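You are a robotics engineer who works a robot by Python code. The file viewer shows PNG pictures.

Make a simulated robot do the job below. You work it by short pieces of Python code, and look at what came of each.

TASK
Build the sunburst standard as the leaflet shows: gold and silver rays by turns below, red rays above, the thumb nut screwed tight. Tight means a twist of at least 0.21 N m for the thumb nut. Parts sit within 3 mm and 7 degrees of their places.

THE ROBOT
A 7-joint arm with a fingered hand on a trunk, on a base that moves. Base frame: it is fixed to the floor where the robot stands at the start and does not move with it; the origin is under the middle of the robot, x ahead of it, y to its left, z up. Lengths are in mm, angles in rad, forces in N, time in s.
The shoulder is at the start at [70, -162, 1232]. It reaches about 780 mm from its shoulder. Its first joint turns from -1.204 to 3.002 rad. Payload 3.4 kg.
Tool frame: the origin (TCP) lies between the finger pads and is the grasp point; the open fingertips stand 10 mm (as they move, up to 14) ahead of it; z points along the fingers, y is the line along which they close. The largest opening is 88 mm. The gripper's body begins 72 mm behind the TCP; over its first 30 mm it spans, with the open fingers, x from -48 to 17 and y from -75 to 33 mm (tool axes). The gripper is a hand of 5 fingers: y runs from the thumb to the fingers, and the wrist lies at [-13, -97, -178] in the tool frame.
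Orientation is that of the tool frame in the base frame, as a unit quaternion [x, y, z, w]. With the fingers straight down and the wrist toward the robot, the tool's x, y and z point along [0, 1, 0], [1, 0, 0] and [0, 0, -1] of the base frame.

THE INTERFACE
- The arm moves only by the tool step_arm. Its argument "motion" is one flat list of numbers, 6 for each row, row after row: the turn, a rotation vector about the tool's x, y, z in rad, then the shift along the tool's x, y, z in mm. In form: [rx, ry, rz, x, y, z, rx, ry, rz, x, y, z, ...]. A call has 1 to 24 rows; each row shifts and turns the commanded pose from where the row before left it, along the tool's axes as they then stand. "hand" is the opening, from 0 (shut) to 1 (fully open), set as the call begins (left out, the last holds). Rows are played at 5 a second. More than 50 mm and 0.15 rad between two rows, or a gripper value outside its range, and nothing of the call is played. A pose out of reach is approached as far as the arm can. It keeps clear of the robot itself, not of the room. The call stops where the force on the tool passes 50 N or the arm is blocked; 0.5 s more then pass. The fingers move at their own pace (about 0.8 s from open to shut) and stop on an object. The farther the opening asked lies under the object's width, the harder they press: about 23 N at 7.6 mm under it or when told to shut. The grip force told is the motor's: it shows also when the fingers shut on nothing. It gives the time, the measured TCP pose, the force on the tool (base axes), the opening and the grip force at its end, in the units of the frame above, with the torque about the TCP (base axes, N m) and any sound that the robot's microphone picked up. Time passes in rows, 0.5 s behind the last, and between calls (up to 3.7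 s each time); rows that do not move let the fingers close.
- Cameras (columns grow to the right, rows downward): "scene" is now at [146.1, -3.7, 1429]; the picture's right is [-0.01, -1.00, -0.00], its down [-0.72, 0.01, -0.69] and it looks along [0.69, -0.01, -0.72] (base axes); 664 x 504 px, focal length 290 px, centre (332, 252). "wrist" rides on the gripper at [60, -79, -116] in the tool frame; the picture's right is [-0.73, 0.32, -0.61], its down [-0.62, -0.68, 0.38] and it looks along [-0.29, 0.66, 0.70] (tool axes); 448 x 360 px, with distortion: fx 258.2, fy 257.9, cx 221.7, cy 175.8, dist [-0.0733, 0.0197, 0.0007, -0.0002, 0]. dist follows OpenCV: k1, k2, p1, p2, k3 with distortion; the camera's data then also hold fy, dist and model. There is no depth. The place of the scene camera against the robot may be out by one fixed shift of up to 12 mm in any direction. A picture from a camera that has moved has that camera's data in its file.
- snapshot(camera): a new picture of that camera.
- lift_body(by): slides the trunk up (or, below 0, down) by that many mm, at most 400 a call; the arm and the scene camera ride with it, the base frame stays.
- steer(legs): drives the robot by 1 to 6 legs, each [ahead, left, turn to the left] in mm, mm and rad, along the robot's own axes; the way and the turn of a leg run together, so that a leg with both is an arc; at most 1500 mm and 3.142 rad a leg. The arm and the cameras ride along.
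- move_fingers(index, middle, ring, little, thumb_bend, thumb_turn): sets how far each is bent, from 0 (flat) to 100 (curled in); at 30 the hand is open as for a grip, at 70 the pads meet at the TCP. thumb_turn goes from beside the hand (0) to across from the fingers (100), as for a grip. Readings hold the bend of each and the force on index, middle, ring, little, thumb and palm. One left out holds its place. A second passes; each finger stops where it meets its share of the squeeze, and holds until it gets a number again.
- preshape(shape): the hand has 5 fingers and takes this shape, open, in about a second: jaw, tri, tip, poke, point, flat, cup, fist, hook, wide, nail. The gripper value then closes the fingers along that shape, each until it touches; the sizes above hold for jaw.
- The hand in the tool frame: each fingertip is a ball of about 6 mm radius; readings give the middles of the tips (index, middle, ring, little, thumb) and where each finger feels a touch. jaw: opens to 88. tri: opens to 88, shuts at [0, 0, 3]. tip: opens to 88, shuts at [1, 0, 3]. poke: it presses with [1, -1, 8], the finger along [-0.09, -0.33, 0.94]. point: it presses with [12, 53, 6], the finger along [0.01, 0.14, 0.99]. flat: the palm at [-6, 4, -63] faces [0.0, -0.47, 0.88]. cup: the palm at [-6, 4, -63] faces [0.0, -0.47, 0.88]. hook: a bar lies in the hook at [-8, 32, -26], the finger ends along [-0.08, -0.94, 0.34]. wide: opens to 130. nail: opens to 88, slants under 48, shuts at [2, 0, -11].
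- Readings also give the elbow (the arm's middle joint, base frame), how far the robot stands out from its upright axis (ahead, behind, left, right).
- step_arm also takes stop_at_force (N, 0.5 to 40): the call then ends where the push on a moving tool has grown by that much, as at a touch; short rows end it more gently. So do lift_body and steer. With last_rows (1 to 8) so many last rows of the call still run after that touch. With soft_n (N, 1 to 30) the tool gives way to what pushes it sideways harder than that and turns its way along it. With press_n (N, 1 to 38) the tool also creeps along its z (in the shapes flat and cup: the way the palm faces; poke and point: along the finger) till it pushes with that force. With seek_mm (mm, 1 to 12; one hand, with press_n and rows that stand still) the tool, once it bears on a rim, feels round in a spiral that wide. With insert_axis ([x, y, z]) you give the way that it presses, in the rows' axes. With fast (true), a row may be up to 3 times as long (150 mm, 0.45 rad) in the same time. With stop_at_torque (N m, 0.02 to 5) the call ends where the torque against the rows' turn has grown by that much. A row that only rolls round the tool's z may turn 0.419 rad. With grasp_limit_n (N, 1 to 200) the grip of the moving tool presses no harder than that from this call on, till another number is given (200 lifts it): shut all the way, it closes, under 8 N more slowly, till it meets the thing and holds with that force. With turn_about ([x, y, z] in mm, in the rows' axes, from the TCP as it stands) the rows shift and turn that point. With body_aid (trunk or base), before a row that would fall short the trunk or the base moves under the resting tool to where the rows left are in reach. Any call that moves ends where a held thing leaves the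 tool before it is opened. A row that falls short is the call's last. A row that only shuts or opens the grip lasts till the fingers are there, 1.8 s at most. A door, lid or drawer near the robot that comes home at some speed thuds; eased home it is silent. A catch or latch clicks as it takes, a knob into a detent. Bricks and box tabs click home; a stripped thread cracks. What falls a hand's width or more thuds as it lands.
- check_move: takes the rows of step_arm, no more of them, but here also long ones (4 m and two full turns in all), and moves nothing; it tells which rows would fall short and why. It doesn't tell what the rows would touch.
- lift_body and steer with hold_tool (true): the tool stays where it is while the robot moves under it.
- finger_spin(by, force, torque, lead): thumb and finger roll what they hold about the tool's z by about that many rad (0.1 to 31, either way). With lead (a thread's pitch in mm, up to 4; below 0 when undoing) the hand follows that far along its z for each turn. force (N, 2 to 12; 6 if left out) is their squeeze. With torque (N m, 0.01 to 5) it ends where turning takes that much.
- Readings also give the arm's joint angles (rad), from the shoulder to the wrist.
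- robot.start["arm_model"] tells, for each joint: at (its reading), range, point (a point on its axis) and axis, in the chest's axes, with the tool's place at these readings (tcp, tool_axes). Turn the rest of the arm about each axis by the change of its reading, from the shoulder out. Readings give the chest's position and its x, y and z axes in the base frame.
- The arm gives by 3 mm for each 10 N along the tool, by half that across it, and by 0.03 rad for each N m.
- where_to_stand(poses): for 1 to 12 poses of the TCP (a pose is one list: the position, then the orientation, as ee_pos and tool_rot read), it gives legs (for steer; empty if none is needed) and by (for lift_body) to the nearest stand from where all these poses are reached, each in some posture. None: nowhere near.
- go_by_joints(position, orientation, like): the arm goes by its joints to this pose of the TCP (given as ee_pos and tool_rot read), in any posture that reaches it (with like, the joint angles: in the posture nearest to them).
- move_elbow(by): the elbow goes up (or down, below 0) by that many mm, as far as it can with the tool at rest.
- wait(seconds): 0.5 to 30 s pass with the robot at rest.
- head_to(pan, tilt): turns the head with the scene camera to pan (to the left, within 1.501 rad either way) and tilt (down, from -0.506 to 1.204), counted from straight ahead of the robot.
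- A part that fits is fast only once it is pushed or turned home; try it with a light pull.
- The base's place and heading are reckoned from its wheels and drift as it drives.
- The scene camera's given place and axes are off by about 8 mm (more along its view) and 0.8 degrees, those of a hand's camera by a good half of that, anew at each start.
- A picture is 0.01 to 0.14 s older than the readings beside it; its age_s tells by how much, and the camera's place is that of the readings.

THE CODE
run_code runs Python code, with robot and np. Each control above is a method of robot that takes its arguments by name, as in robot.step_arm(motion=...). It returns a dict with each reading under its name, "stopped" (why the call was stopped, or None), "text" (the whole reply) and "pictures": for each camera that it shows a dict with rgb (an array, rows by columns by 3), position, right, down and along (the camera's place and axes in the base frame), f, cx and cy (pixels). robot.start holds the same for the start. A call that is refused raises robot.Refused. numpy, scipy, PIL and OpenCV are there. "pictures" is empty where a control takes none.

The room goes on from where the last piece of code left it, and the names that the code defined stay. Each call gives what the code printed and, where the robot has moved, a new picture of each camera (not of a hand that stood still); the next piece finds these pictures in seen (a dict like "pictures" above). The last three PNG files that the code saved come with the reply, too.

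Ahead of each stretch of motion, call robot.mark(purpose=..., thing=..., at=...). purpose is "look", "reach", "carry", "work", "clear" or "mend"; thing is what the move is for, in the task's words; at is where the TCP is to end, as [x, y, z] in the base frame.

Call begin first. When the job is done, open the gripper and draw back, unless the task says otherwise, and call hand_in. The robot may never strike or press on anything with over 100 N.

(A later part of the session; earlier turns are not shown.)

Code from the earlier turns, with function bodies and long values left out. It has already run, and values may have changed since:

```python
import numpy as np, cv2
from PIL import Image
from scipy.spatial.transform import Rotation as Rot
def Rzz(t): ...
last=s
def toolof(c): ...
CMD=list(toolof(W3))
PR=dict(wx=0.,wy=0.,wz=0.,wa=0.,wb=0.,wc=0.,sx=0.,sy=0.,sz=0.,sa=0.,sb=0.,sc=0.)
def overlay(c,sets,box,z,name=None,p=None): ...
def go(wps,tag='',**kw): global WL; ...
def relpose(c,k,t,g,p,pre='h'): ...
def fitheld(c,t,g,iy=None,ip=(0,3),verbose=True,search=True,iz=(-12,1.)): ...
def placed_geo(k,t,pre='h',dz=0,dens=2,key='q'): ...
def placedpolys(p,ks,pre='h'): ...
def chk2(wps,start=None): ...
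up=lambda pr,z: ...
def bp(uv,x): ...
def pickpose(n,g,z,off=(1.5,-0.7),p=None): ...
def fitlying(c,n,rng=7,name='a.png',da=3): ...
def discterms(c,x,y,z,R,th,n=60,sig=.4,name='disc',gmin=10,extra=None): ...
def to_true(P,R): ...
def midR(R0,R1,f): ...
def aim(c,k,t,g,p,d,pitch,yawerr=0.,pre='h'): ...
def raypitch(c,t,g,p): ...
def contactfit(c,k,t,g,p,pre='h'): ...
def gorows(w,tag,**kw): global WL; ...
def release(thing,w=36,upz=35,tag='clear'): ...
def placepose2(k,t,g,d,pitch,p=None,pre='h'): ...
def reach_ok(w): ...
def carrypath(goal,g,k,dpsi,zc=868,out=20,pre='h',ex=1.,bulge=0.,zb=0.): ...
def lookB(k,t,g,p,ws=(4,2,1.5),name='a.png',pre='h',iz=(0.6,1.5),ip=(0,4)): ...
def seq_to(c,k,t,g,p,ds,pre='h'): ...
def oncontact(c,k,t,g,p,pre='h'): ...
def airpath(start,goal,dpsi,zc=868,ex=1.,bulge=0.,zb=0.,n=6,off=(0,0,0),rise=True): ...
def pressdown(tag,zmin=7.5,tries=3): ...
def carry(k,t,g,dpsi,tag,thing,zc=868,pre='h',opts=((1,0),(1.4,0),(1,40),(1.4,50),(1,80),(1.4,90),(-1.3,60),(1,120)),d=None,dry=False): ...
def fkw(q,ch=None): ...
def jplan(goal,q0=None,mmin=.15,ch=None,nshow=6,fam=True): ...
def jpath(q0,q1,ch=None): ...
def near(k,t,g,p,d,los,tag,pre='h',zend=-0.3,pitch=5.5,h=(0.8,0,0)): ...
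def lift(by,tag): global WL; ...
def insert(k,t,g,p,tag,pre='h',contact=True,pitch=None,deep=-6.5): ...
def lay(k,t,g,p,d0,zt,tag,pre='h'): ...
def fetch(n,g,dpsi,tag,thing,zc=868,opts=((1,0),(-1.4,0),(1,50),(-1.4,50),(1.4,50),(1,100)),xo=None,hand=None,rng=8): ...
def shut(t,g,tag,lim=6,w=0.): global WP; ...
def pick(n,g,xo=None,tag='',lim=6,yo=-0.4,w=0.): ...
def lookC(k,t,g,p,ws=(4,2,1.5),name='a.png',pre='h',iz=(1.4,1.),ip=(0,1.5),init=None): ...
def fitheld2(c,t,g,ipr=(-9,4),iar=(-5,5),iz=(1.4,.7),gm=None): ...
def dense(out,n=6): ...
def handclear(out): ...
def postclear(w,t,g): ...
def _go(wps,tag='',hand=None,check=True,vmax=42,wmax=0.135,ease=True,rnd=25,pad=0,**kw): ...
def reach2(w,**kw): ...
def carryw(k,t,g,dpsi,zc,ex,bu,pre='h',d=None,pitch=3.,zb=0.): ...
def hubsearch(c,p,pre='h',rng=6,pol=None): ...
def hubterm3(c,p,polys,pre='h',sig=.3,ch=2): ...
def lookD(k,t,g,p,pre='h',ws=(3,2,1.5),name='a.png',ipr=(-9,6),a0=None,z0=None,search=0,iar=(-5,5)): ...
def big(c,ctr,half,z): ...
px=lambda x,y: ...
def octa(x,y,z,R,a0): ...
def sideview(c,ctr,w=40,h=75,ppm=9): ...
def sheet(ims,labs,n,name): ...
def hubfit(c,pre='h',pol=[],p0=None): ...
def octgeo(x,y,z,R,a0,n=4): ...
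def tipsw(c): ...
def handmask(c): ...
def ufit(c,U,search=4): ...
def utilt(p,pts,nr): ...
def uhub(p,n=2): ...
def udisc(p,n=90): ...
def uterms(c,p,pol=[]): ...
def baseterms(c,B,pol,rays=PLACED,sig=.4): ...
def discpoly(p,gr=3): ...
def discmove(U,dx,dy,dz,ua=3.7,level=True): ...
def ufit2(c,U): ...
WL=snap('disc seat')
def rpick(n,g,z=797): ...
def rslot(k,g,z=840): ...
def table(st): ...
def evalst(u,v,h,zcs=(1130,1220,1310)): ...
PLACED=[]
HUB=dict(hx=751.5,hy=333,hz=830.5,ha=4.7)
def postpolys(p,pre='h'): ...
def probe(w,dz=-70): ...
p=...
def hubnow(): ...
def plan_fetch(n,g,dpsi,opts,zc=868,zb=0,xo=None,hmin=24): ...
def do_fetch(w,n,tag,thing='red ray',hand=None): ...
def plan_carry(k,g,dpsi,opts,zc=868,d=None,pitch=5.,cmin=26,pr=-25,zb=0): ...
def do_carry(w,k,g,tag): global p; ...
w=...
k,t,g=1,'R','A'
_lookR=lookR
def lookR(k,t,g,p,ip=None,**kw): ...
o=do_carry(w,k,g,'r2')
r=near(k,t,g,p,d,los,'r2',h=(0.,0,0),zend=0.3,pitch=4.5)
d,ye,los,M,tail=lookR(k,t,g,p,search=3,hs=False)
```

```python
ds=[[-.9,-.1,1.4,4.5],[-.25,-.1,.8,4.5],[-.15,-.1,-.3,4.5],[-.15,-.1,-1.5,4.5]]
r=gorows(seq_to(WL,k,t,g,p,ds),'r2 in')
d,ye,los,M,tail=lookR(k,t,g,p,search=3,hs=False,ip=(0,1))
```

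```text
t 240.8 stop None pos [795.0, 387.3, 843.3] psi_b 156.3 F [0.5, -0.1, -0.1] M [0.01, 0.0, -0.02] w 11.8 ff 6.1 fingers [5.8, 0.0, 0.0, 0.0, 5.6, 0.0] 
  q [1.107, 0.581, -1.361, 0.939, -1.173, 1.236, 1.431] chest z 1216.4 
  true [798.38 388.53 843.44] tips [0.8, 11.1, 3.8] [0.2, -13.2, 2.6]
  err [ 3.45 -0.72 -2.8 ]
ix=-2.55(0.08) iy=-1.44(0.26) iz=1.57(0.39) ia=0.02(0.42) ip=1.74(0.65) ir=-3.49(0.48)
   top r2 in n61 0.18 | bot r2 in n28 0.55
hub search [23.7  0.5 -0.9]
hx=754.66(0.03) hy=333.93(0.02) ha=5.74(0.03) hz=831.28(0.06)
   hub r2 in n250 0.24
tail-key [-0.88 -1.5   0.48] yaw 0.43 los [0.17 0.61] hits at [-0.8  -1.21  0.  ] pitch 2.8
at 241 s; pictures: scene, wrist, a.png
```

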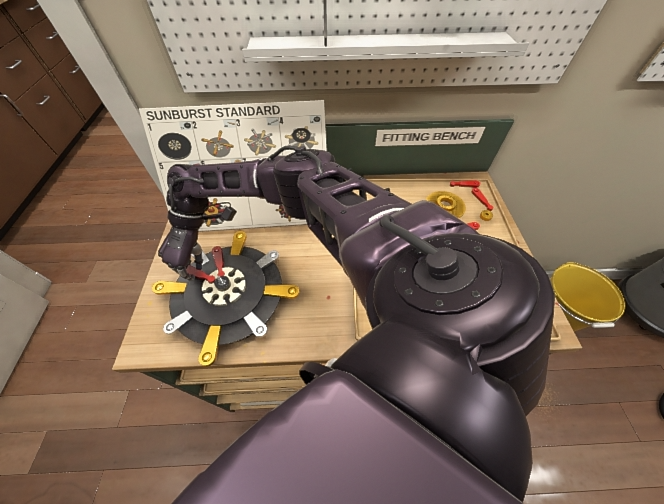

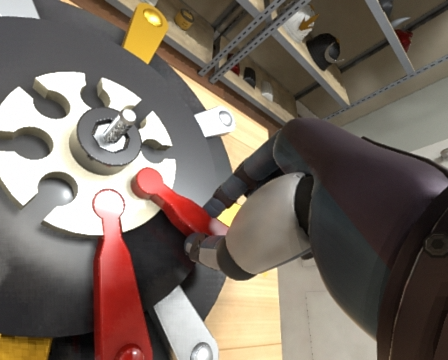

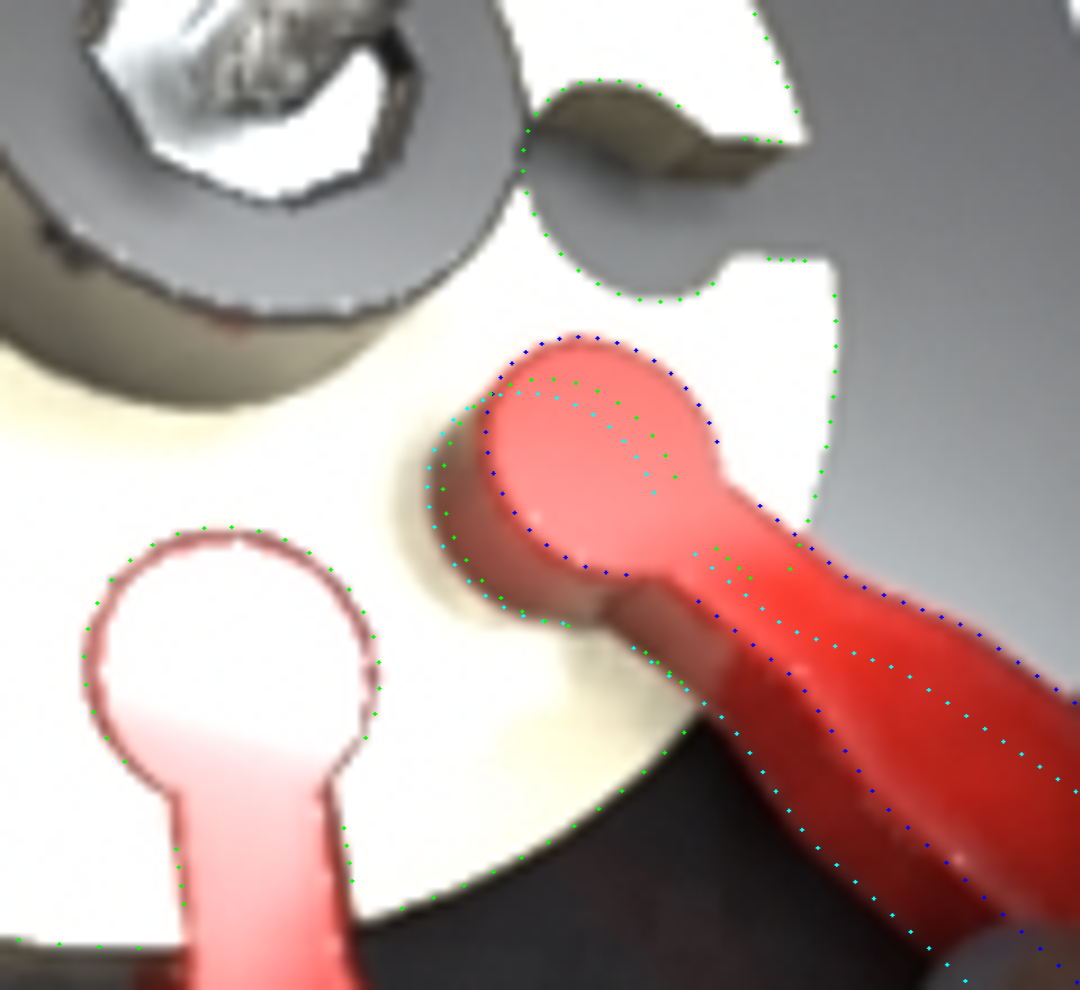

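```python
def sweep(k,t,g,p,d,tag,over=.5,zend=-3.5,pitch=3.5):
    e=np.array(d[:2]);n=np.linalg.norm(e);u=-e/max(n,1e-6);end=u*over;m=max(2,int(np.ceil((n+over)/.7)));z=min(d[2],.3);ds=[];pt0=raypitch(WL,t,g,p)
    for i in range(1,m+1):
        z-=.45;xy=e+(end-e)*i/m;ds.append([xy[0],xy[1],z,pt0+(pitch-pt0)*min(1,i/2)])
    ds+=[[end[0]*.5,end[1]*.5,(z+zend)/2,pitch],[0,0,zend,pitch]]
    return gorows(seq_to(WL,k,t,g,p,ds),tag+' sweep')
r=sweep(k,t,g,p,d,'r2')
d,ye,los,M,tail=lookR(k,t,g,p,search=3,hs=False,ip=(2,1.5))
```

```text
t 242.5 stop None pos [794.4, 391.3, 838.6] psi_b 155.8 F [-0.2, -0.4, 0.4] M [0.04, 0.0, 0.01] w 11.8 ff 5.5 fingers [5.8, 0.0, 0.0, 0.0, 5.9, 0.1] 
  q [1.094, 0.586, -1.358, 0.956, -1.178, 1.204, 1.433] chest z 1216.5 
  true [796.47 390.5  839.04] tips [0.8, 11.1, 3.8] [0.2, -13.2, 2.6]
  err [ 1.98 -0.09 -3.68]
ix=-2.97(0.10) iy=-1.05(0.27) iz=2.41(0.40) ia=-0.94(0.51) ip=0.64(0.77) ir=-1.08(0.56)
   top r2 sweep n63 0.24 | bot r2 sweep n24 1.36
hub search [23.6 -0.9 -0.2]
hx=753.86(0.03) hy=333.58(0.02) ha=6.58(0.03) hz=831.13(0.06)
   hub r2 sweep n235 0.20
tail-key [ 1.16  2.19 -6.05] yaw -1.88 los [0.21 0.61] hits at [-0.11 -1.52  0.  ] pitch 4.9
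at 243 s; pictures: scene, wrist, a.png
```

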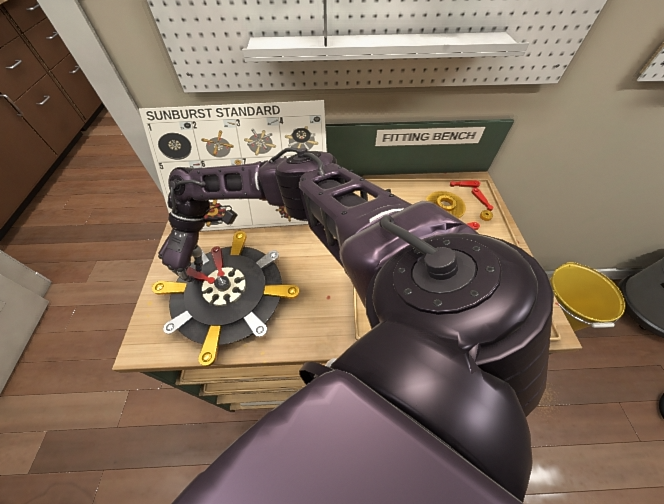

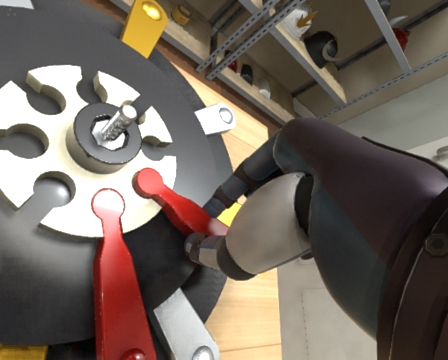

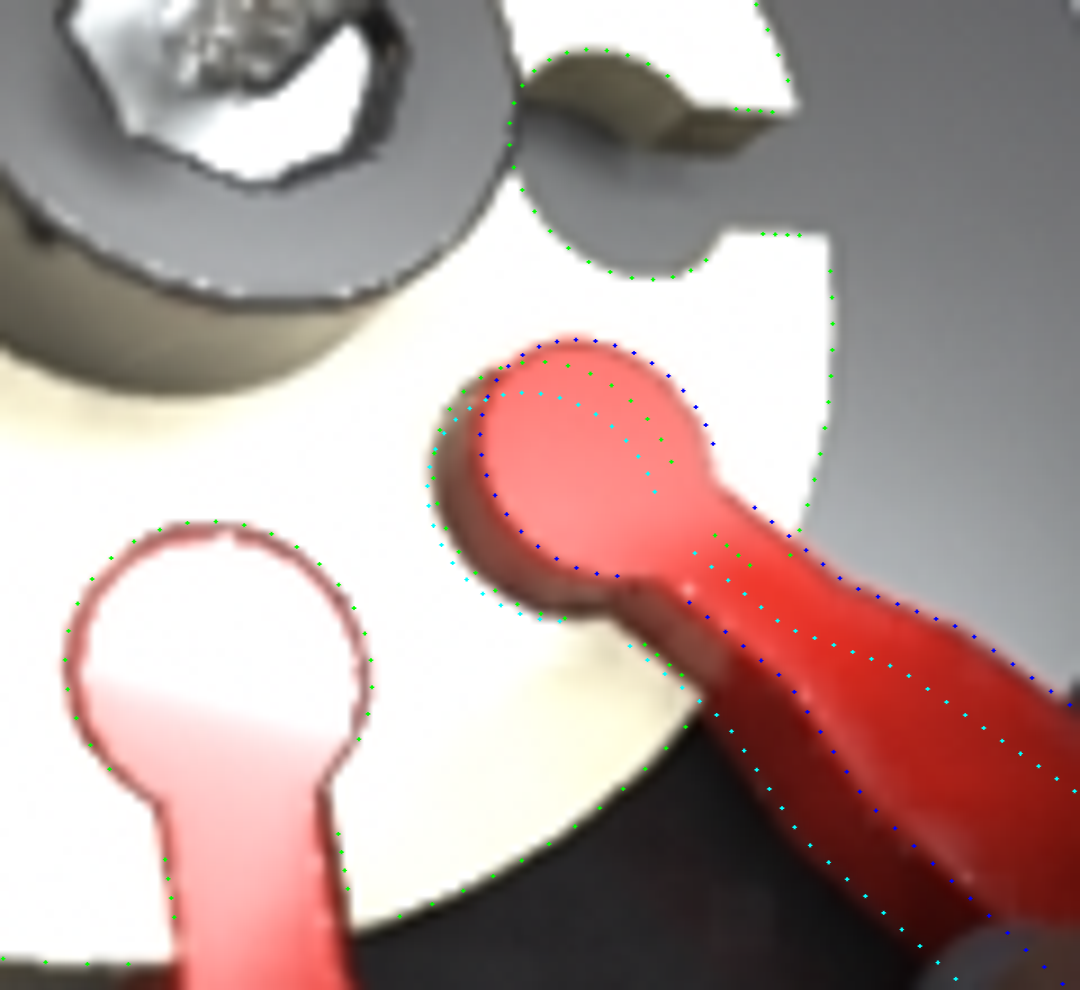

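```python
def lower(p,tag,zt=2.4,turn=0.,dpitch=0.,dr=0.,k=None):
    Pt,Rt=toolof(WL);dz=p['hz']+zt-Pt[2];C=np.array([p['hx'],p['hy'],0]);n=max(2,int(np.ceil(abs(dz)/1.8)));w=[]
    rad=(Pt-C)*[1,1,0];rad/=np.linalg.norm(rad);tang=np.cross([0,0,1.],rad)
    for f in np.linspace(0,1,n+1)[1:]:
        Q=Rzz(np.radians(turn*f));Qp=Rot.from_rotvec(-tang*np.radians(dpitch*f)).as_matrix()
        w.append((CMD[0]+(C+Q@(Pt-C+rad*dr*f)-Pt)+[0,0,dz*f],Q@Qp@CMD[1]))
    r=gorows(w,tag+' lay');print(r.get('touch'));return r
r=lower(p,'r2',turn=-2.3,dpitch=-1.)
d,ye,los,M,tail=lookR(k,t,g,p,search=3,hs=False,ip=(4,2))
```

```text
t 243.7 stop None pos [797.1, 387.5, 835.0] psi_b 153.5 F [0.1, 0.1, 0.6] M [-0.02, 0.03, 0.01] w 11.8 ff 6.2 fingers [5.8, 0.0, 0.0, 0.0, 5.8, 0.1] 
  q [1.087, 0.581, -1.361, 0.932, -1.176, 1.197, 1.457] chest z 1216.4 
  true [799.98 387.85 833.37] tips [0.8, 11.1, 3.8] [0.2, -13.2, 2.6]
  err [ 3.25 -0.99 -3.84]
[[-0.2, 8.5, 4.2], None, None, None, [0.8, -10.2, 2.0]]
ix=-2.07(0.20) iy=-1.32(0.27) iz=1.03(0.42) ia=4.12(0.68) ip=7.35(0.99) ir=0.29(0.80)
   top r2 lay n59 0.49 | bot r2 lay n6 0.77
hub search [23.3  1.2 -0.9]
hx=755.30(0.03) hy=333.16(0.02) ha=5.75(0.03) hz=830.76(0.06)
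   hub r2 lay n235 0.21
tail-key [-1.6  -2.64 -4.3 ] yaw 1.65 los [0.2 0.6] hits at [-2.46 -5.24  0.  ] pitch -2.9
at 244 s; pictures: scene, wrist, a.png
```

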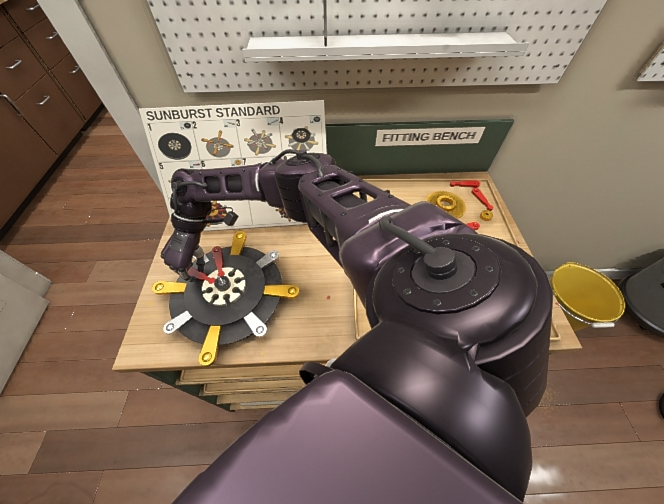

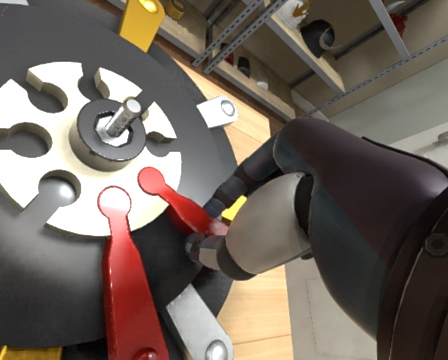

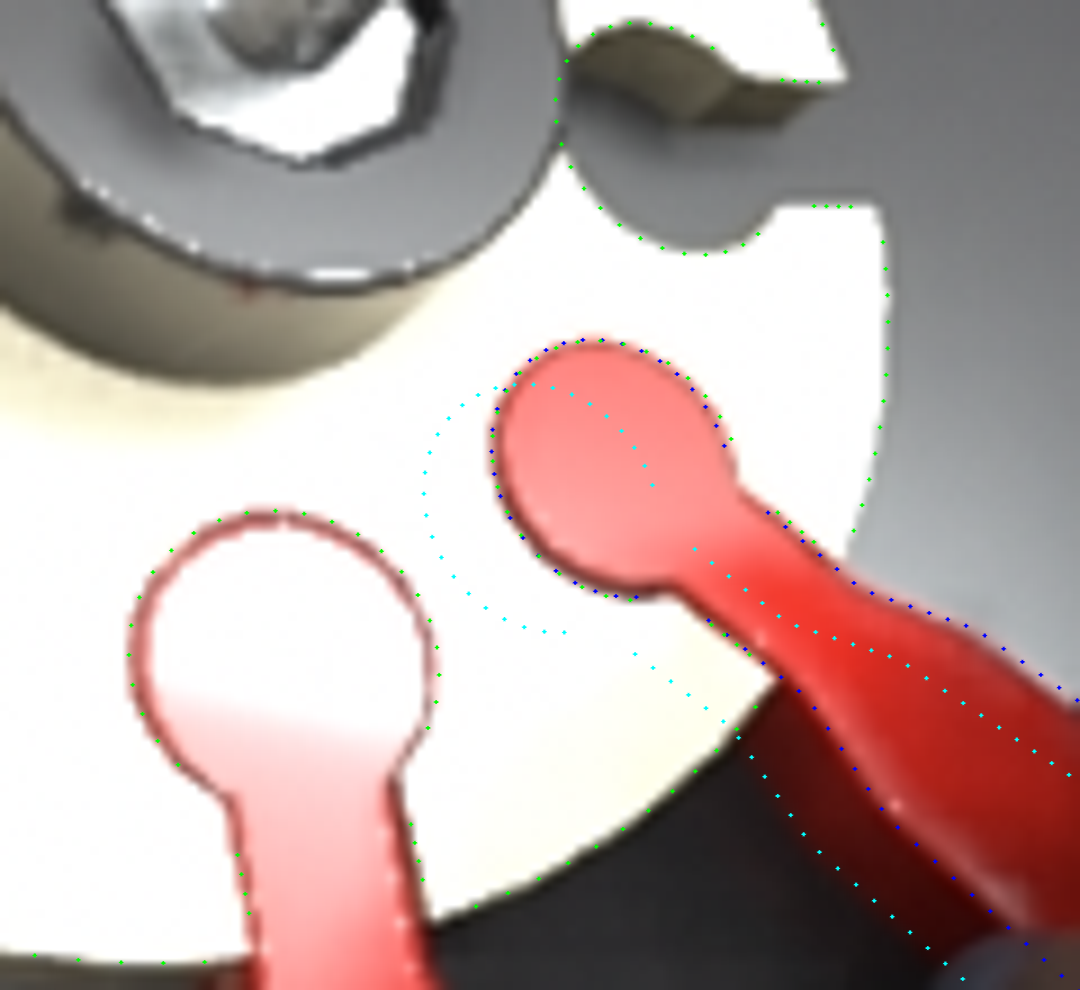

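```python
r=release('red ray',w=28,upz=36,tag='r2 clear');PLACED.append((1,'R'))
hubnow();Image.fromarray(overlay(WL,[],(0,60,320,360),3)).save('b.png')
w=plan_fetch('R6','A',-.8*np.pi,((1,60),(-1.4,60),(1,90),(-1.4,90),(1.4,90)),zb=15)
if w:r=do_fetch(w,'R6','r6')
```

```text
t 245.8 stop None pos [796.2, 387.9, 870.8] psi_b 153.5 F [0.3, -0.1, -0.3] M [0.0, 0.0, 0.0] w 28.6 ff 0.0 fingers [0.1, 0.0, 0.1, 0.0, 0.0, 0.1] 
  q [1.164, 0.583, -1.374, 0.942, -1.162, 1.306, 1.552] chest z 1216.4 
  true [799.01 388.04 868.9 ] tips [0.0, 19.8, 3.4] [0.9, -19.3, 1.8]
  err [ 2.27 -0.8  -4.31]
hub search [23.3  2.3  0.9]
hx=754.01(0.04) hy=334.19(0.02) ha=5.58(0.03) hz=829.76(0.08)
   hub r2 clear n292 0.24
1 60 20 44 every row is in reach
t 250.6 stop None pos [757.1, -291.7, 822.9] psi_b 8.5 F [-0.7, -0.5, -0.1] M [0.03, 0.02, 0.0] w 28.6 ff 0.1 fingers [0.0, 0.0, 0.0, 0.1, 0.0, 0.0] 
  q [1.543, 1.977, -2.545, 1.183, 0.222, 0.19, 1.644] chest z 1215.9 
  true [ 756.01 -289.43  822.77] err [-4.93  2.67  1.77] rot mrad [-5.83  1.53 -1.9 ] tips [0.0, 19.8, 3.4] [0.9, -19.3, 1.8]
R6x=763.86(0.06) R6y=-250.80(0.09) R6a=-96.66(0.10)
   R6 r6 hover n82 0.23 | R6b r6 hover n33 0.27
moved by -1.7 -2.5 -0.1
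at 251 s; pictures: scene, wrist, b.png, a.png
```

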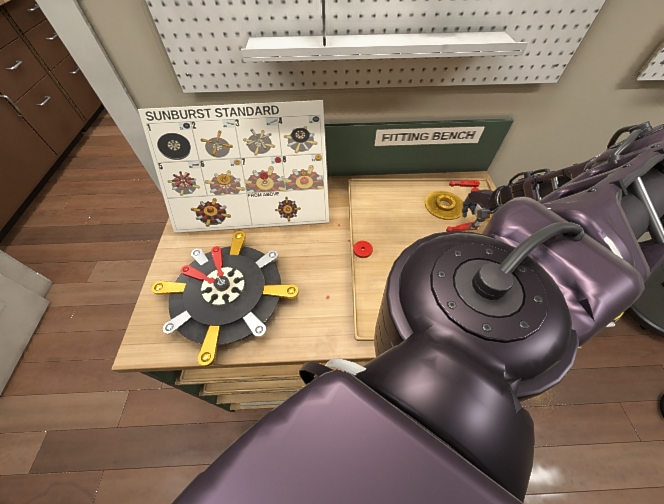

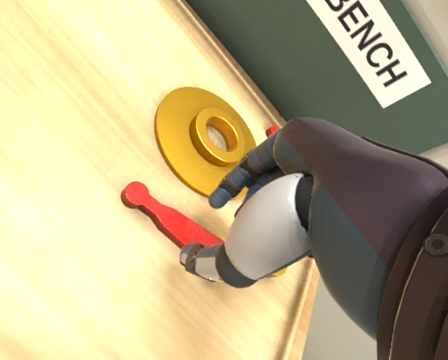

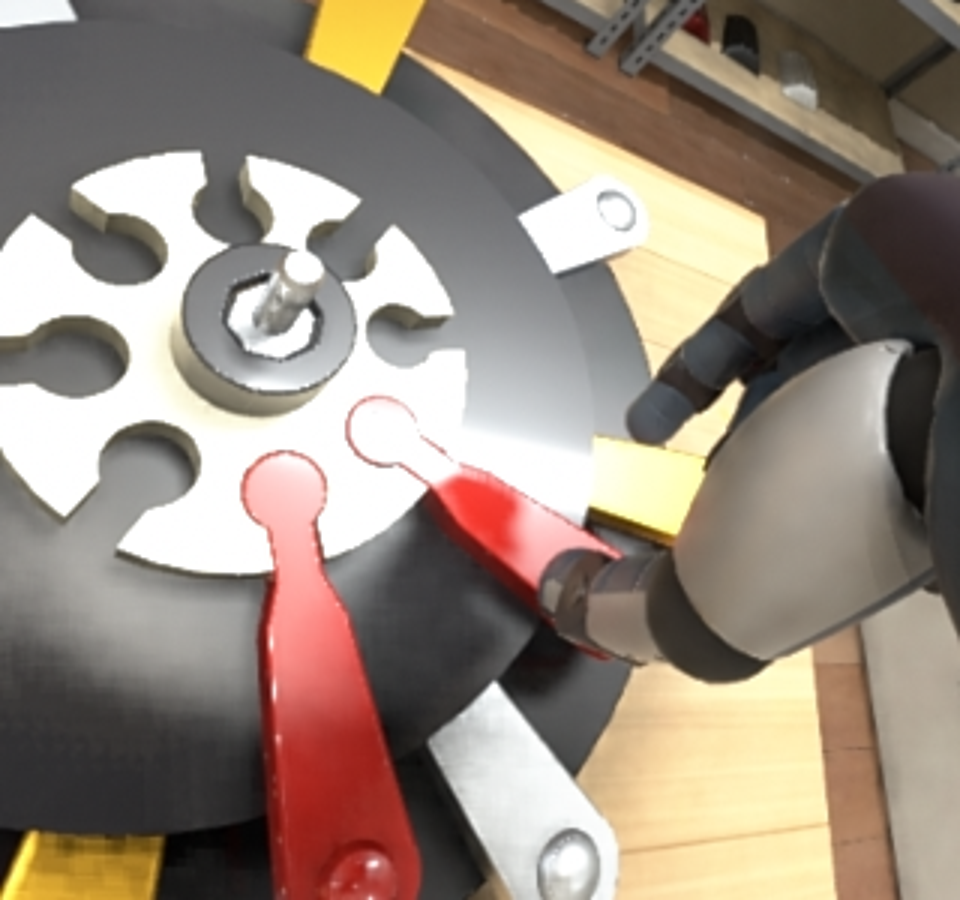

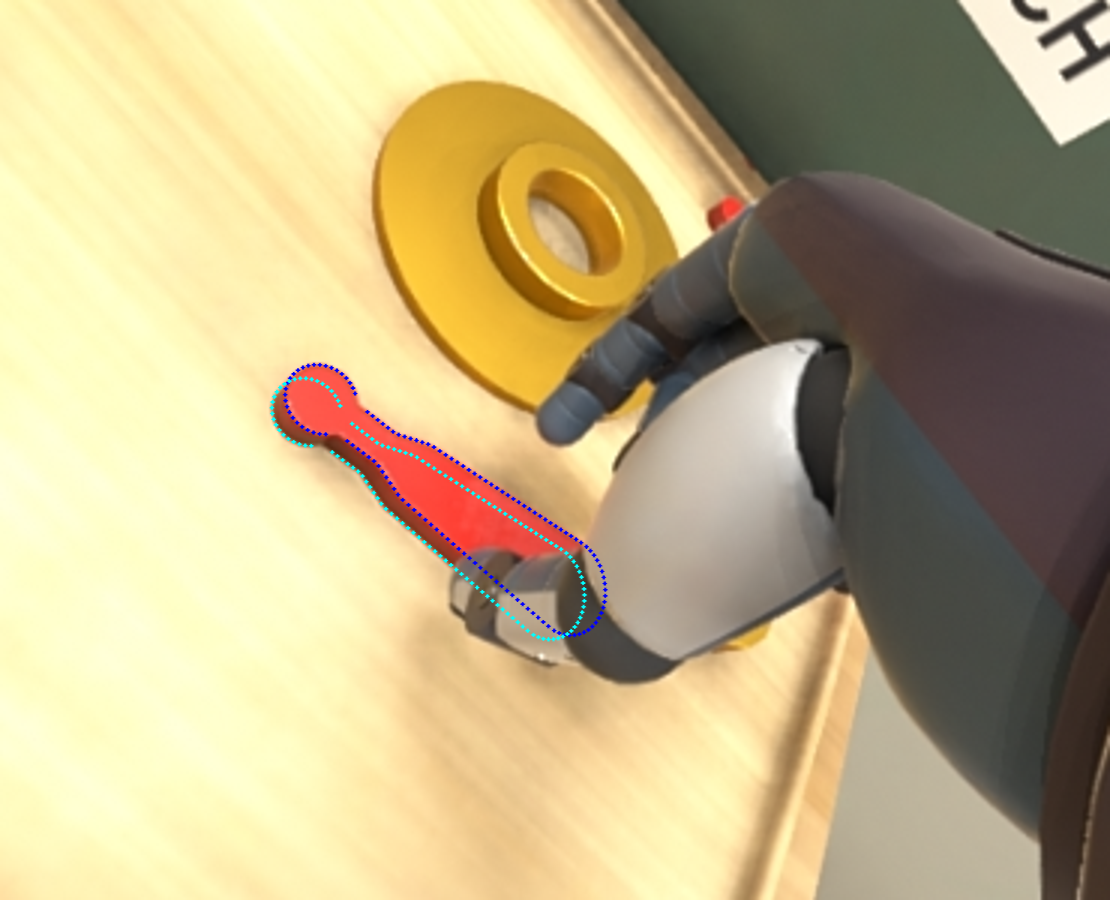

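```python
WC=WL
r=pick('R6','A',tag='r6');WC2=WL
if r:
    fitheld(WL,'R','A',iz=(1.3,.5),ip=(0,.4))
    w=plan_carry(7,'A',.3*np.pi,((1,0),(1,40),(-1.4,40),(1.4,40),(1,80)),d=(4,-5,10),pr=-50)
```

```text
t 253.4 stop None pos [760.9, -296.4, 797.3] psi_b 8.4 F [-0.2, -0.4, 0.0] M [0.01, -0.01, -0.04] w 28.6 ff 0.0 fingers [0.1, 0.0, 0.1, 0.0, 0.1, 0.0] 
  q [2.323, 2.361, -2.21, 1.045, -1.686, 0.684, 2.63] chest z 1213.6 
  true [ 760.23 -294.97  798.97] tips [0.0, 19.8, 3.4] [0.9, -19.3, 1.8]
  err [-3.85  2.26  4.04]
t 254.3 stop None pos [761.0, -297.1, 796.2] psi_b 8.4 F [0.2, 0.2, 1.7] M [0.01, 0.01, 0.0] w 28.6 ff 0.0 fingers [1.2, 0.1, 0.0, 0.0, 0.8, 0.0] 
  q [2.332, 2.361, -2.215, 1.037, -1.684, 0.681, 2.623] chest z 1213.6 
  true [ 759.62 -295.76  794.84] tips [0.0, 19.8, 3.4] [0.9, -19.3, 1.8]
[[2.1, 20.7, 10.1], None, None, None, [3.7, -22.5, 10.1]] [-0.06, -0.34, 0.11]
t 255.6 stop None pos [761.3, -297.1, 796.3] psi_b 8.4 F [0.9, 0.5, 2.1] M [0.02, 0.02, 0.0] w 14.9 ff 5.8 fingers [7.5, 0.0, 0.0, 0.1, 7.2, 0.0] 
  q [2.332, 2.361, -2.215, 1.037, -1.684, 0.681, 2.621] chest z 1213.6 
  true [ 759.9  -295.76  794.89] tips [1.6, 13.1, 3.1] [-0.2, -13.7, 2.2]
[[1.2, 11.6, 5.0], None, None, None, [0.3, -9.7, 3.5]] [63.0, 95.0, 97.0, 98.0, 64.0, 100.0]
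ix=0.83(0.08) iy=-0.22(0.30) iz=0.83(0.49) ia=2.61(0.50) ip=1.83(0.81) ir=0.72(0.44)
   top r6 shut n66 0.15 | bot r6 shut n31 0.27
ix=0.80(0.07) iy=-0.25(0.22) iz=0.73(0.34) ia=1.77(0.25) ip=0.37(0.36) ir=0.74(0.45)
   top r6 shut n66 0.16 | bot r6 shut n31 0.33
1 0 17 35 every row is in reach
at 256 s; pictures: scene, wrist, a.png
```

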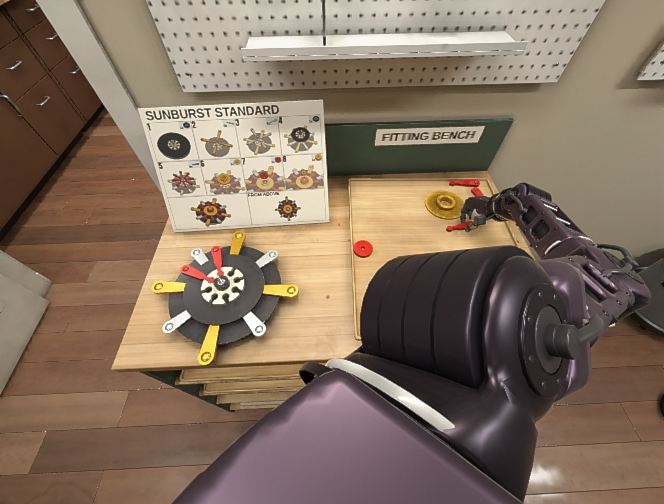

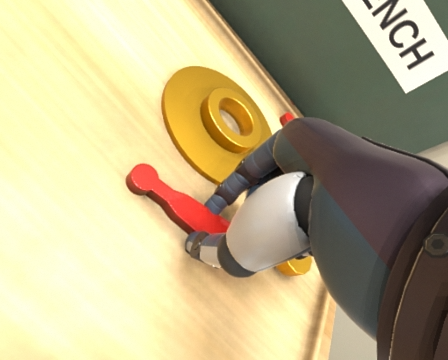

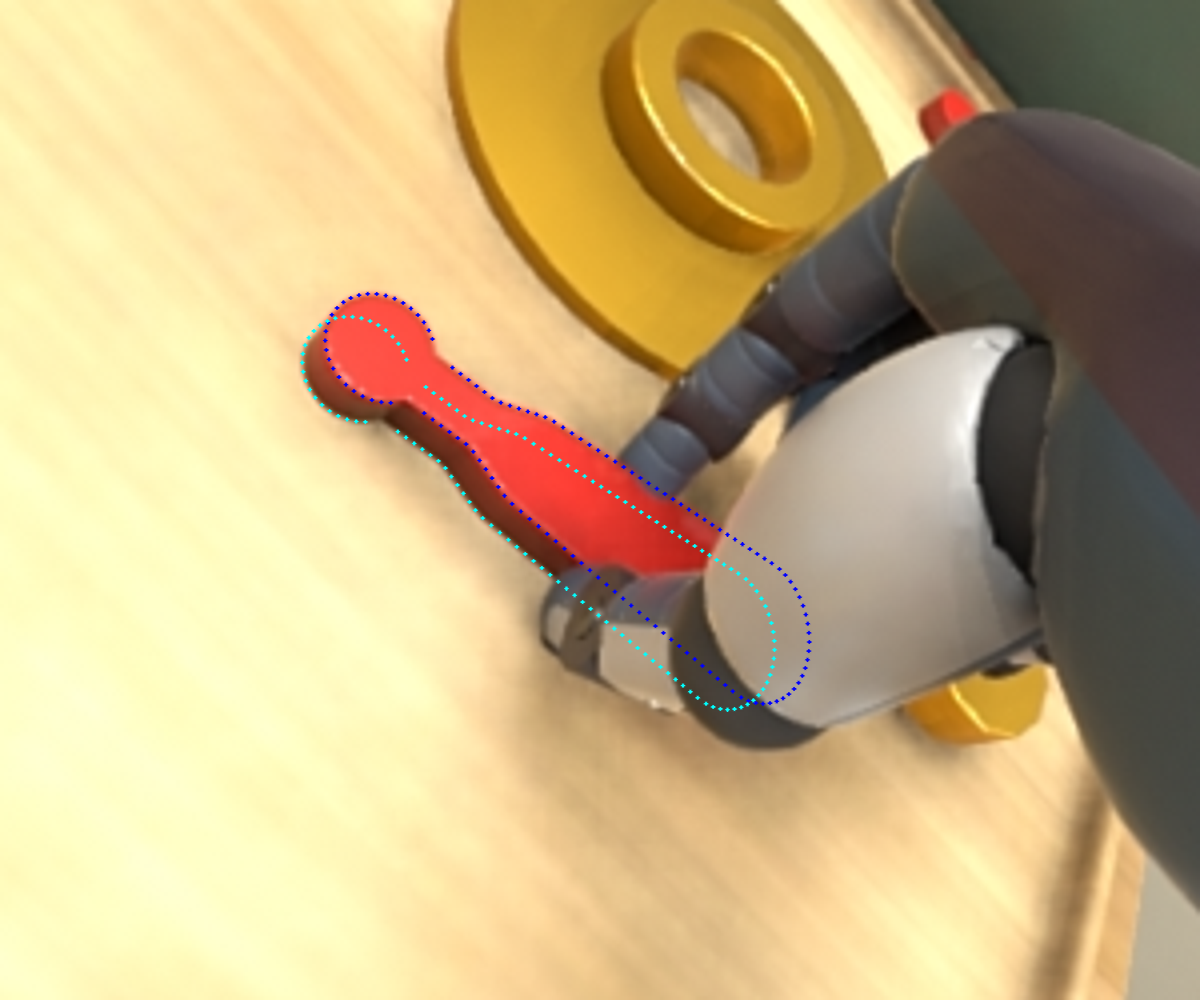

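```python
print(last['elbow'])
k,t,g=7,'R','A'
if last['elbow'][2]>960:
    o=do_carry(w,k,g,'r6');print(last['elbow'])
    if o:d,ye,los,M,tail=o
```

```text
[449.0, -167.4, 1062.3]
t 259.9 stop None pos [809.3, 278.0, 853.4] psi_b 64.4 F [-0.4, 0.8, -0.6] M [-0.01, 0.01, -0.01] w 13.1 ff 6.1 fingers [5.3, 0.1, 0.1, 0.0, 5.3, 0.0] 
  q [0.466, 1.009, -0.782, 1.901, 0.614, -0.988, 0.562] chest z 1212.8 
  true [809.24 277.61 852.34] err [ 0.72 -2.19 -0.88] rot mrad [5.26 2.25 7.33] tips [1.6, 13.1, 3.1] [1.0, -12.2, 1.7]
ix=-0.50(0.09) iy=0.46(0.26) iz=0.52(0.37) ia=-1.84(0.24) ip=0.23(0.29) ir=-3.71(0.49)
   top r6 over n65 0.34 | bot r6 over n29 0.35
hub search [24.  -0.4 -1.8]
hx=751.49(0.03) hy=331.32(0.04) ha=5.64(0.03) hz=830.30(0.08)
   hub r6 over n248 0.22
tail-key [ 6.19 -2.49  9.8 ] yaw -3.28 los [0.19 0.63] hits at [8.04 3.72 0.  ] pitch 4.8
[650.2, -39.4, 1058.5]
at 260 s; pictures: scene, wrist, a.png
```

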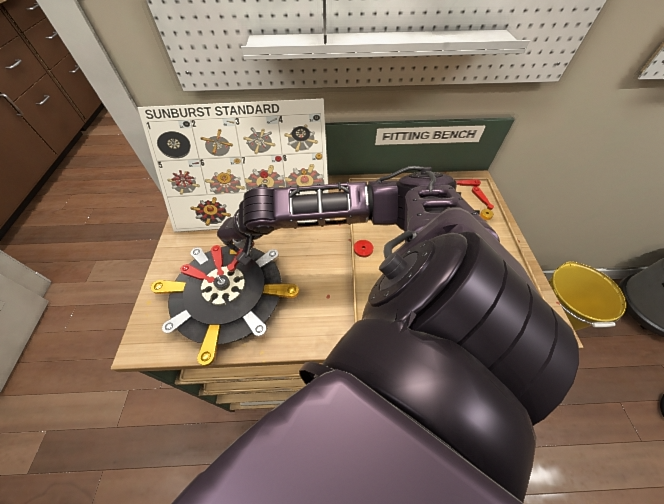

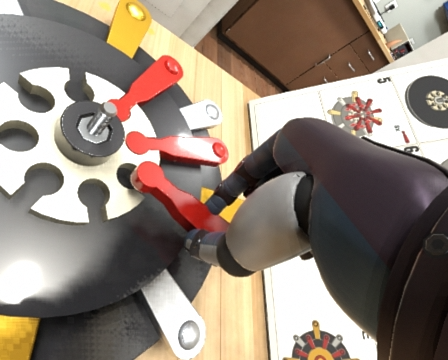

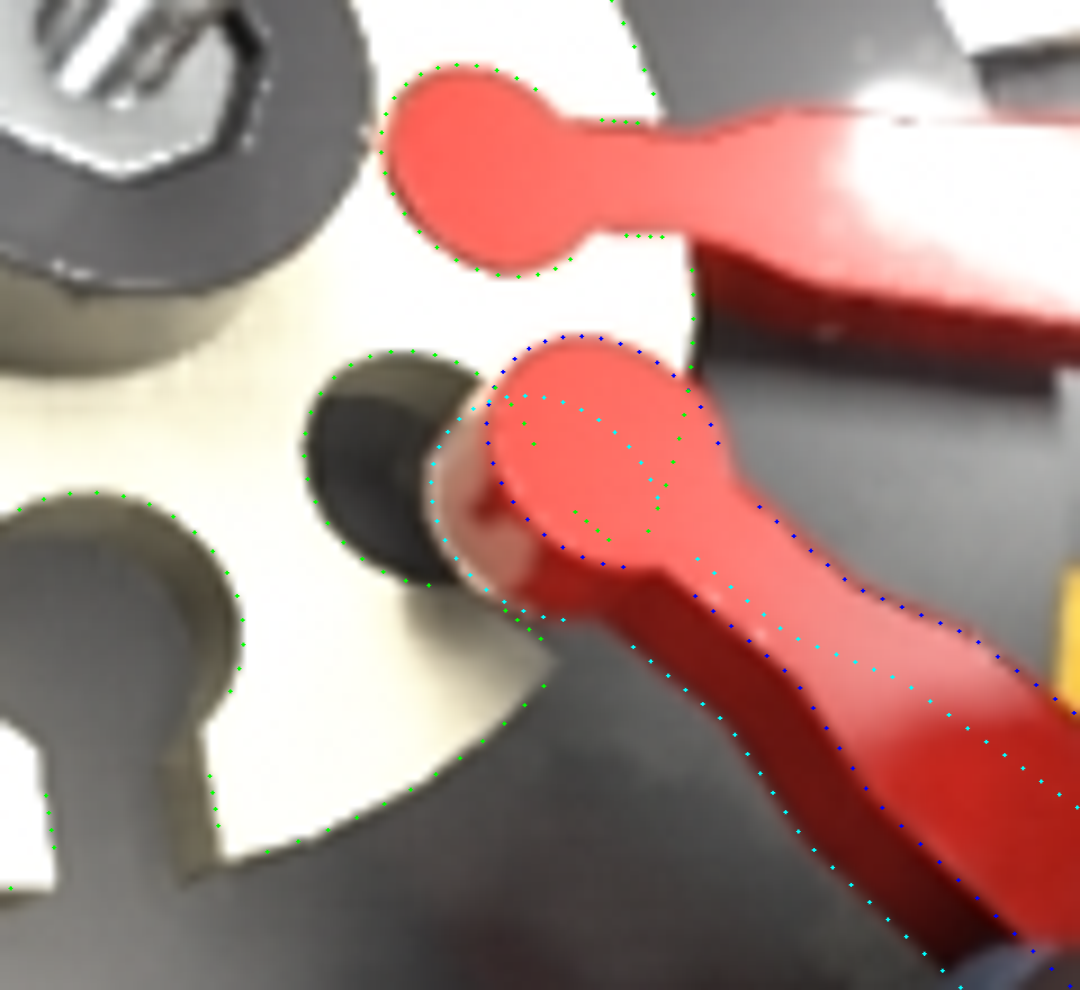

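```python
r=near(k,t,g,p,d,los,'r6',h=(0.3,.7,0),zend=0.,pitch=4.5)
d,ye,los,M,tail=lookR(k,t,g,p,search=3,hs=False)
```

```text
t 261.6 stop None pos [808.8, 286.8, 845.1] psi_b 67.3 F [-0.1, 0.5, 0.3] M [0.02, 0.0, -0.01] w 13.1 ff 6.3 fingers [5.3, 0.0, 0.0, 0.0, 5.3, 0.0] 
  q [0.483, 0.981, -0.806, 1.861, 0.634, -0.962, 0.496] chest z 1212.8 
  true [807.84 286.71 844.52] tips [1.6, 13.1, 3.1] [1.0, -12.2, 1.7]
  err [ 0.21 -1.08  1.34]
ix=-0.62(0.09) iy=0.39(0.27) iz=0.48(0.38) ia=-2.00(0.25) ip=0.21(0.28) ir=-3.76(0.51)
   top r6 near n65 0.34 | bot r6 near n29 0.93
hub search [24.  -0.2  0.5]
hx=751.24(0.02) hy=331.70(0.03) ha=5.53(0.03) hz=831.12(0.07)
   hub r6 near n250 0.22
tail-key [-0.16  1.47  1.11] yaw -0.45 los [0.16 0.63] hits at [0.02 2.18 0.  ] pitch 5.0
at 262 s; pictures: scene, wrist, a.png
```

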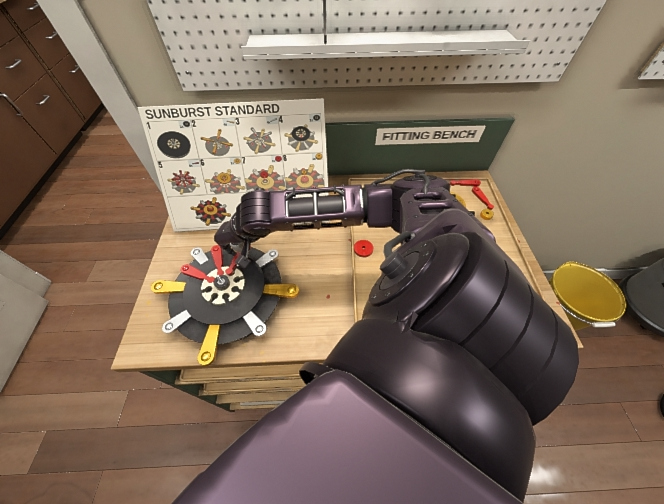

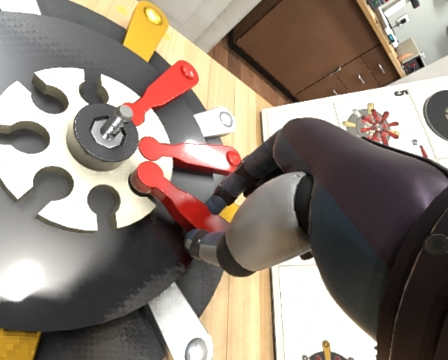

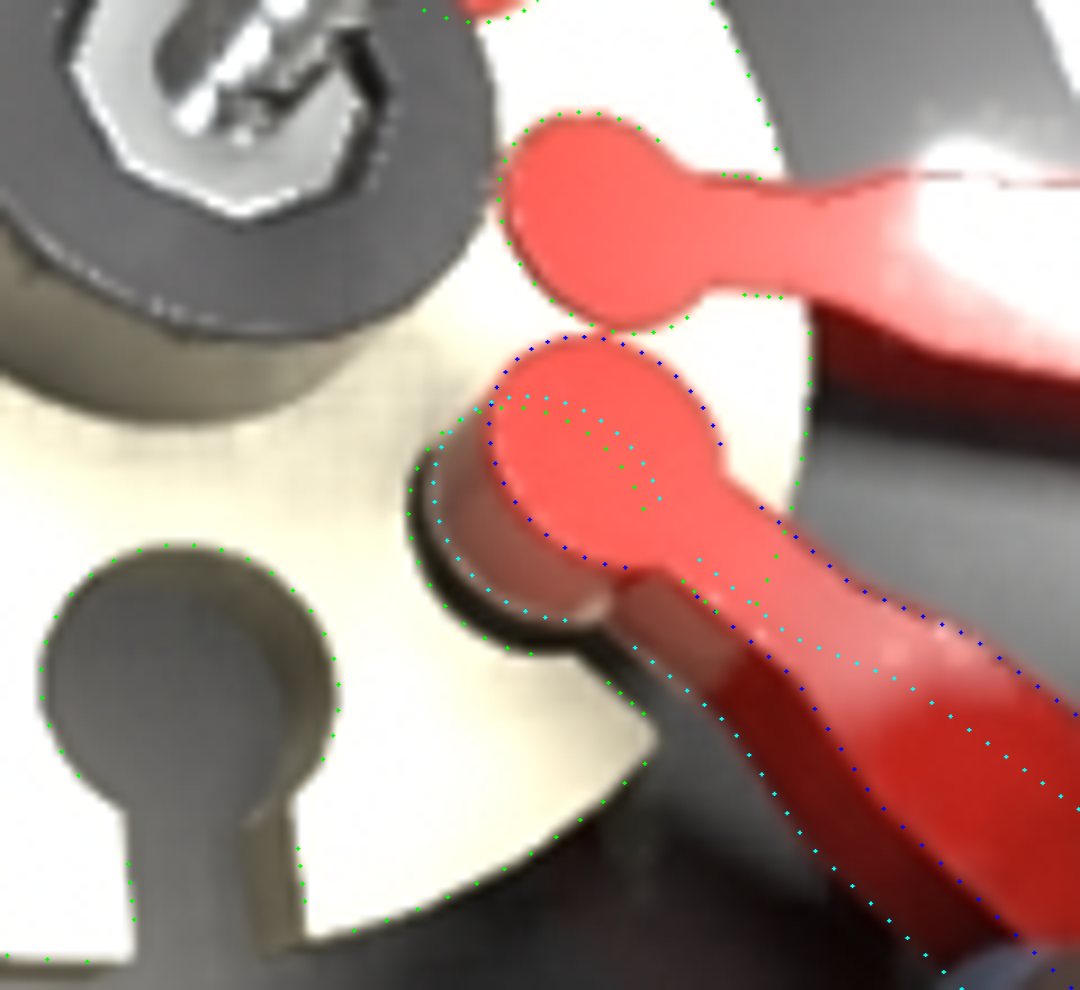

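```python
r=sweep(k,t,g,p,d,'r6',over=.6)
d,ye,los,M,tail=lookR(k,t,g,p,search=3,hs=False,ip=(1,1.5))
```

```text
t 263.0 stop None pos [806.4, 286.5, 838.5] psi_b 68.0 F [0.2, -0.7, 0.4] M [-0.02, 0.01, -0.02] w 13.1 ff 6.1 fingers [5.2, 0.1, 0.0, 0.0, 5.2, 0.1] 
  q [0.475, 0.986, -0.806, 1.84, 0.67, -0.918, 0.473] chest z 1212.8 
  true [807.5  286.22 840.57] tips [1.6, 13.1, 3.1] [1.0, -12.2, 1.7]
  err [ 0.24 -0.39  3.05]
ix=-1.01(0.08) iy=0.57(0.27) iz=0.76(0.39) ia=-1.60(0.48) ip=2.44(0.70) ir=-2.84(0.45)
   top r6 sweep n64 0.19 | bot r6 sweep n28 0.61
hub search [24.   0.5  0.5]
hx=751.59(0.02) hy=331.94(0.03) ha=5.50(0.03) hz=832.10(0.06)
   hub r6 sweep n249 0.20
tail-key [-0.52  0.   -1.3 ] yaw 0.70 los [0.12 0.64] hits at [-0.69 -0.83  0.  ] pitch 1.2
at 263 s; pictures: scene, wrist, a.png
```

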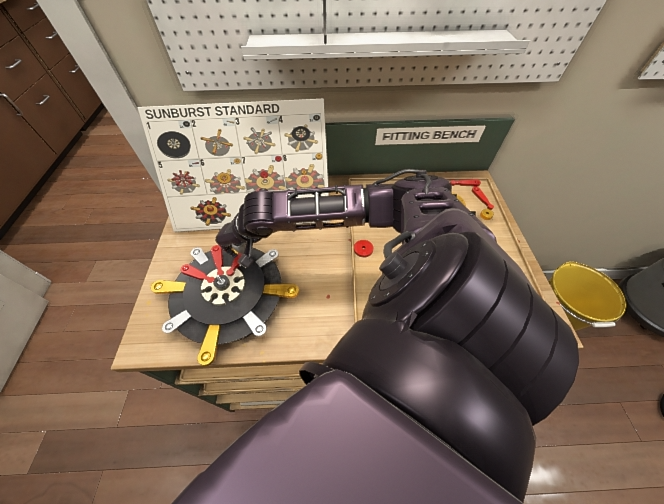

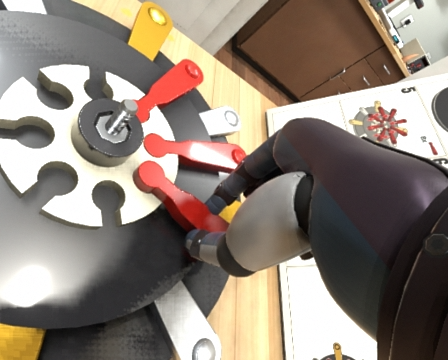

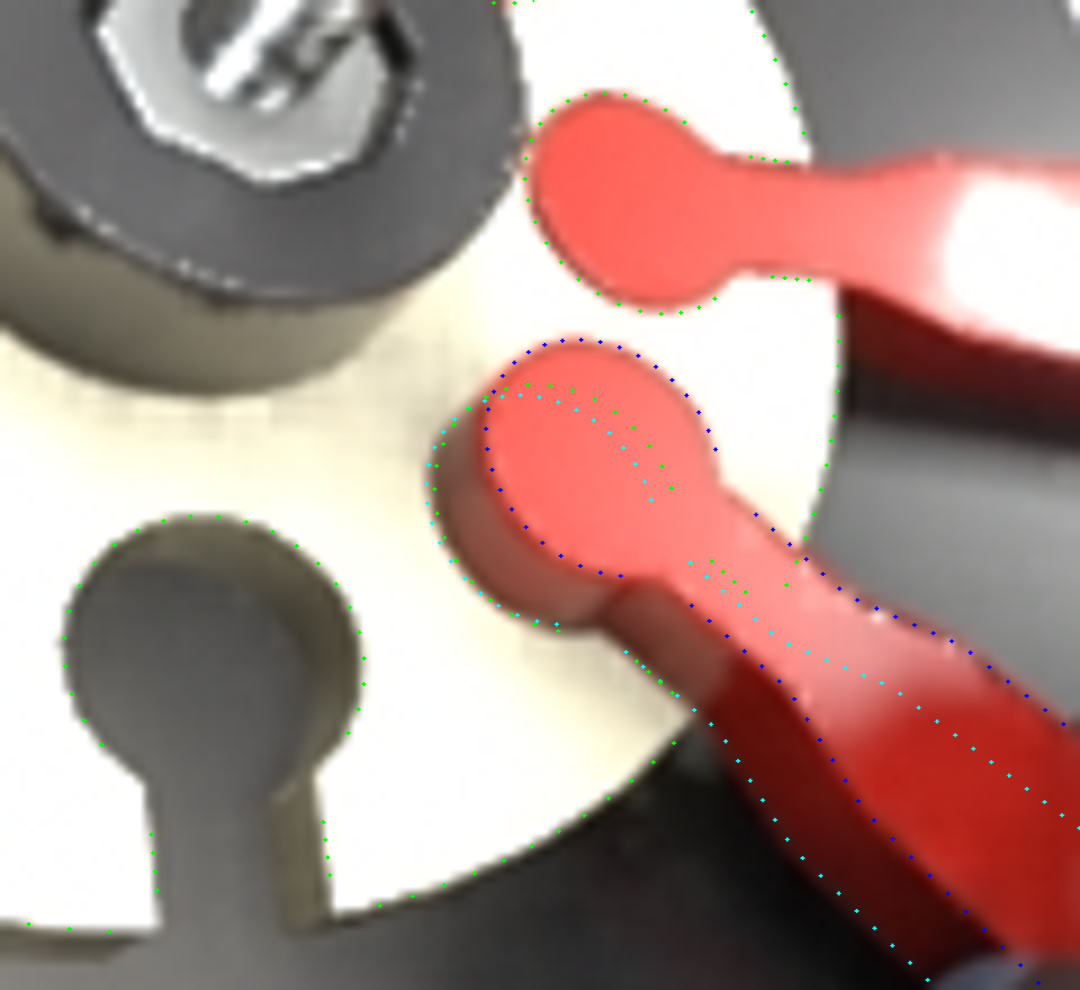

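```python
q=oncontact(WL,k,t,g,p);dq=relpose(WL,k,t,g,q)[0]
ds=[[-.3,-.45,-.2,2.5],[.1,-.15,-.8,3.2],[.25,0,-1.8,3.2],[.15,-.1,-3.2,3],[.1,-.2,-4.8,2.5]]
r=gorows(seq_to(WL,k,t,g,q,ds),'r6 in')
d,ye,los,M,tail=lookR(k,t,g,p,search=3,hs=False,ip=(3,1.5))
```

```text
on contact [-0.7 -0.9  0.1]
t 264.4 stop None pos [807.8, 286.5, 835.9] psi_b 67.1 F [-0.1, 0.1, -0.2] M [0.01, 0.0, -0.01] w 13.1 ff 6.3 fingers [5.3, 0.0, 0.0, 0.0, 5.3, 0.1] 
  q [0.483, 0.979, -0.833, 1.831, 0.627, -0.922, 0.504] chest z 1213.9 
  true [808.36 286.99 834.94] tips [1.6, 13.1, 3.1] [1.0, -12.2, 1.7]
  err [0.55 0.59 1.38]
ix=-0.38(0.11) iy=0.75(0.28) iz=0.95(0.41) ia=0.76(0.63) ip=2.62(0.92) ir=-2.92(0.54)
   top r6 in n61 0.20 | bot r6 in n4 0.53
hub search [23.7 -0.9  0.5]
hx=751.18(0.02) hy=332.89(0.03) ha=6.17(0.03) hz=830.88(0.06)
   hub r6 in n241 0.19
tail-key [ 0.17 -0.74 -6.63] yaw 1.57 los [0.16 0.63] hits at [-0.86 -4.89  0.  ] pitch 2.1
at 264 s; pictures: scene, wrist, a.png
```

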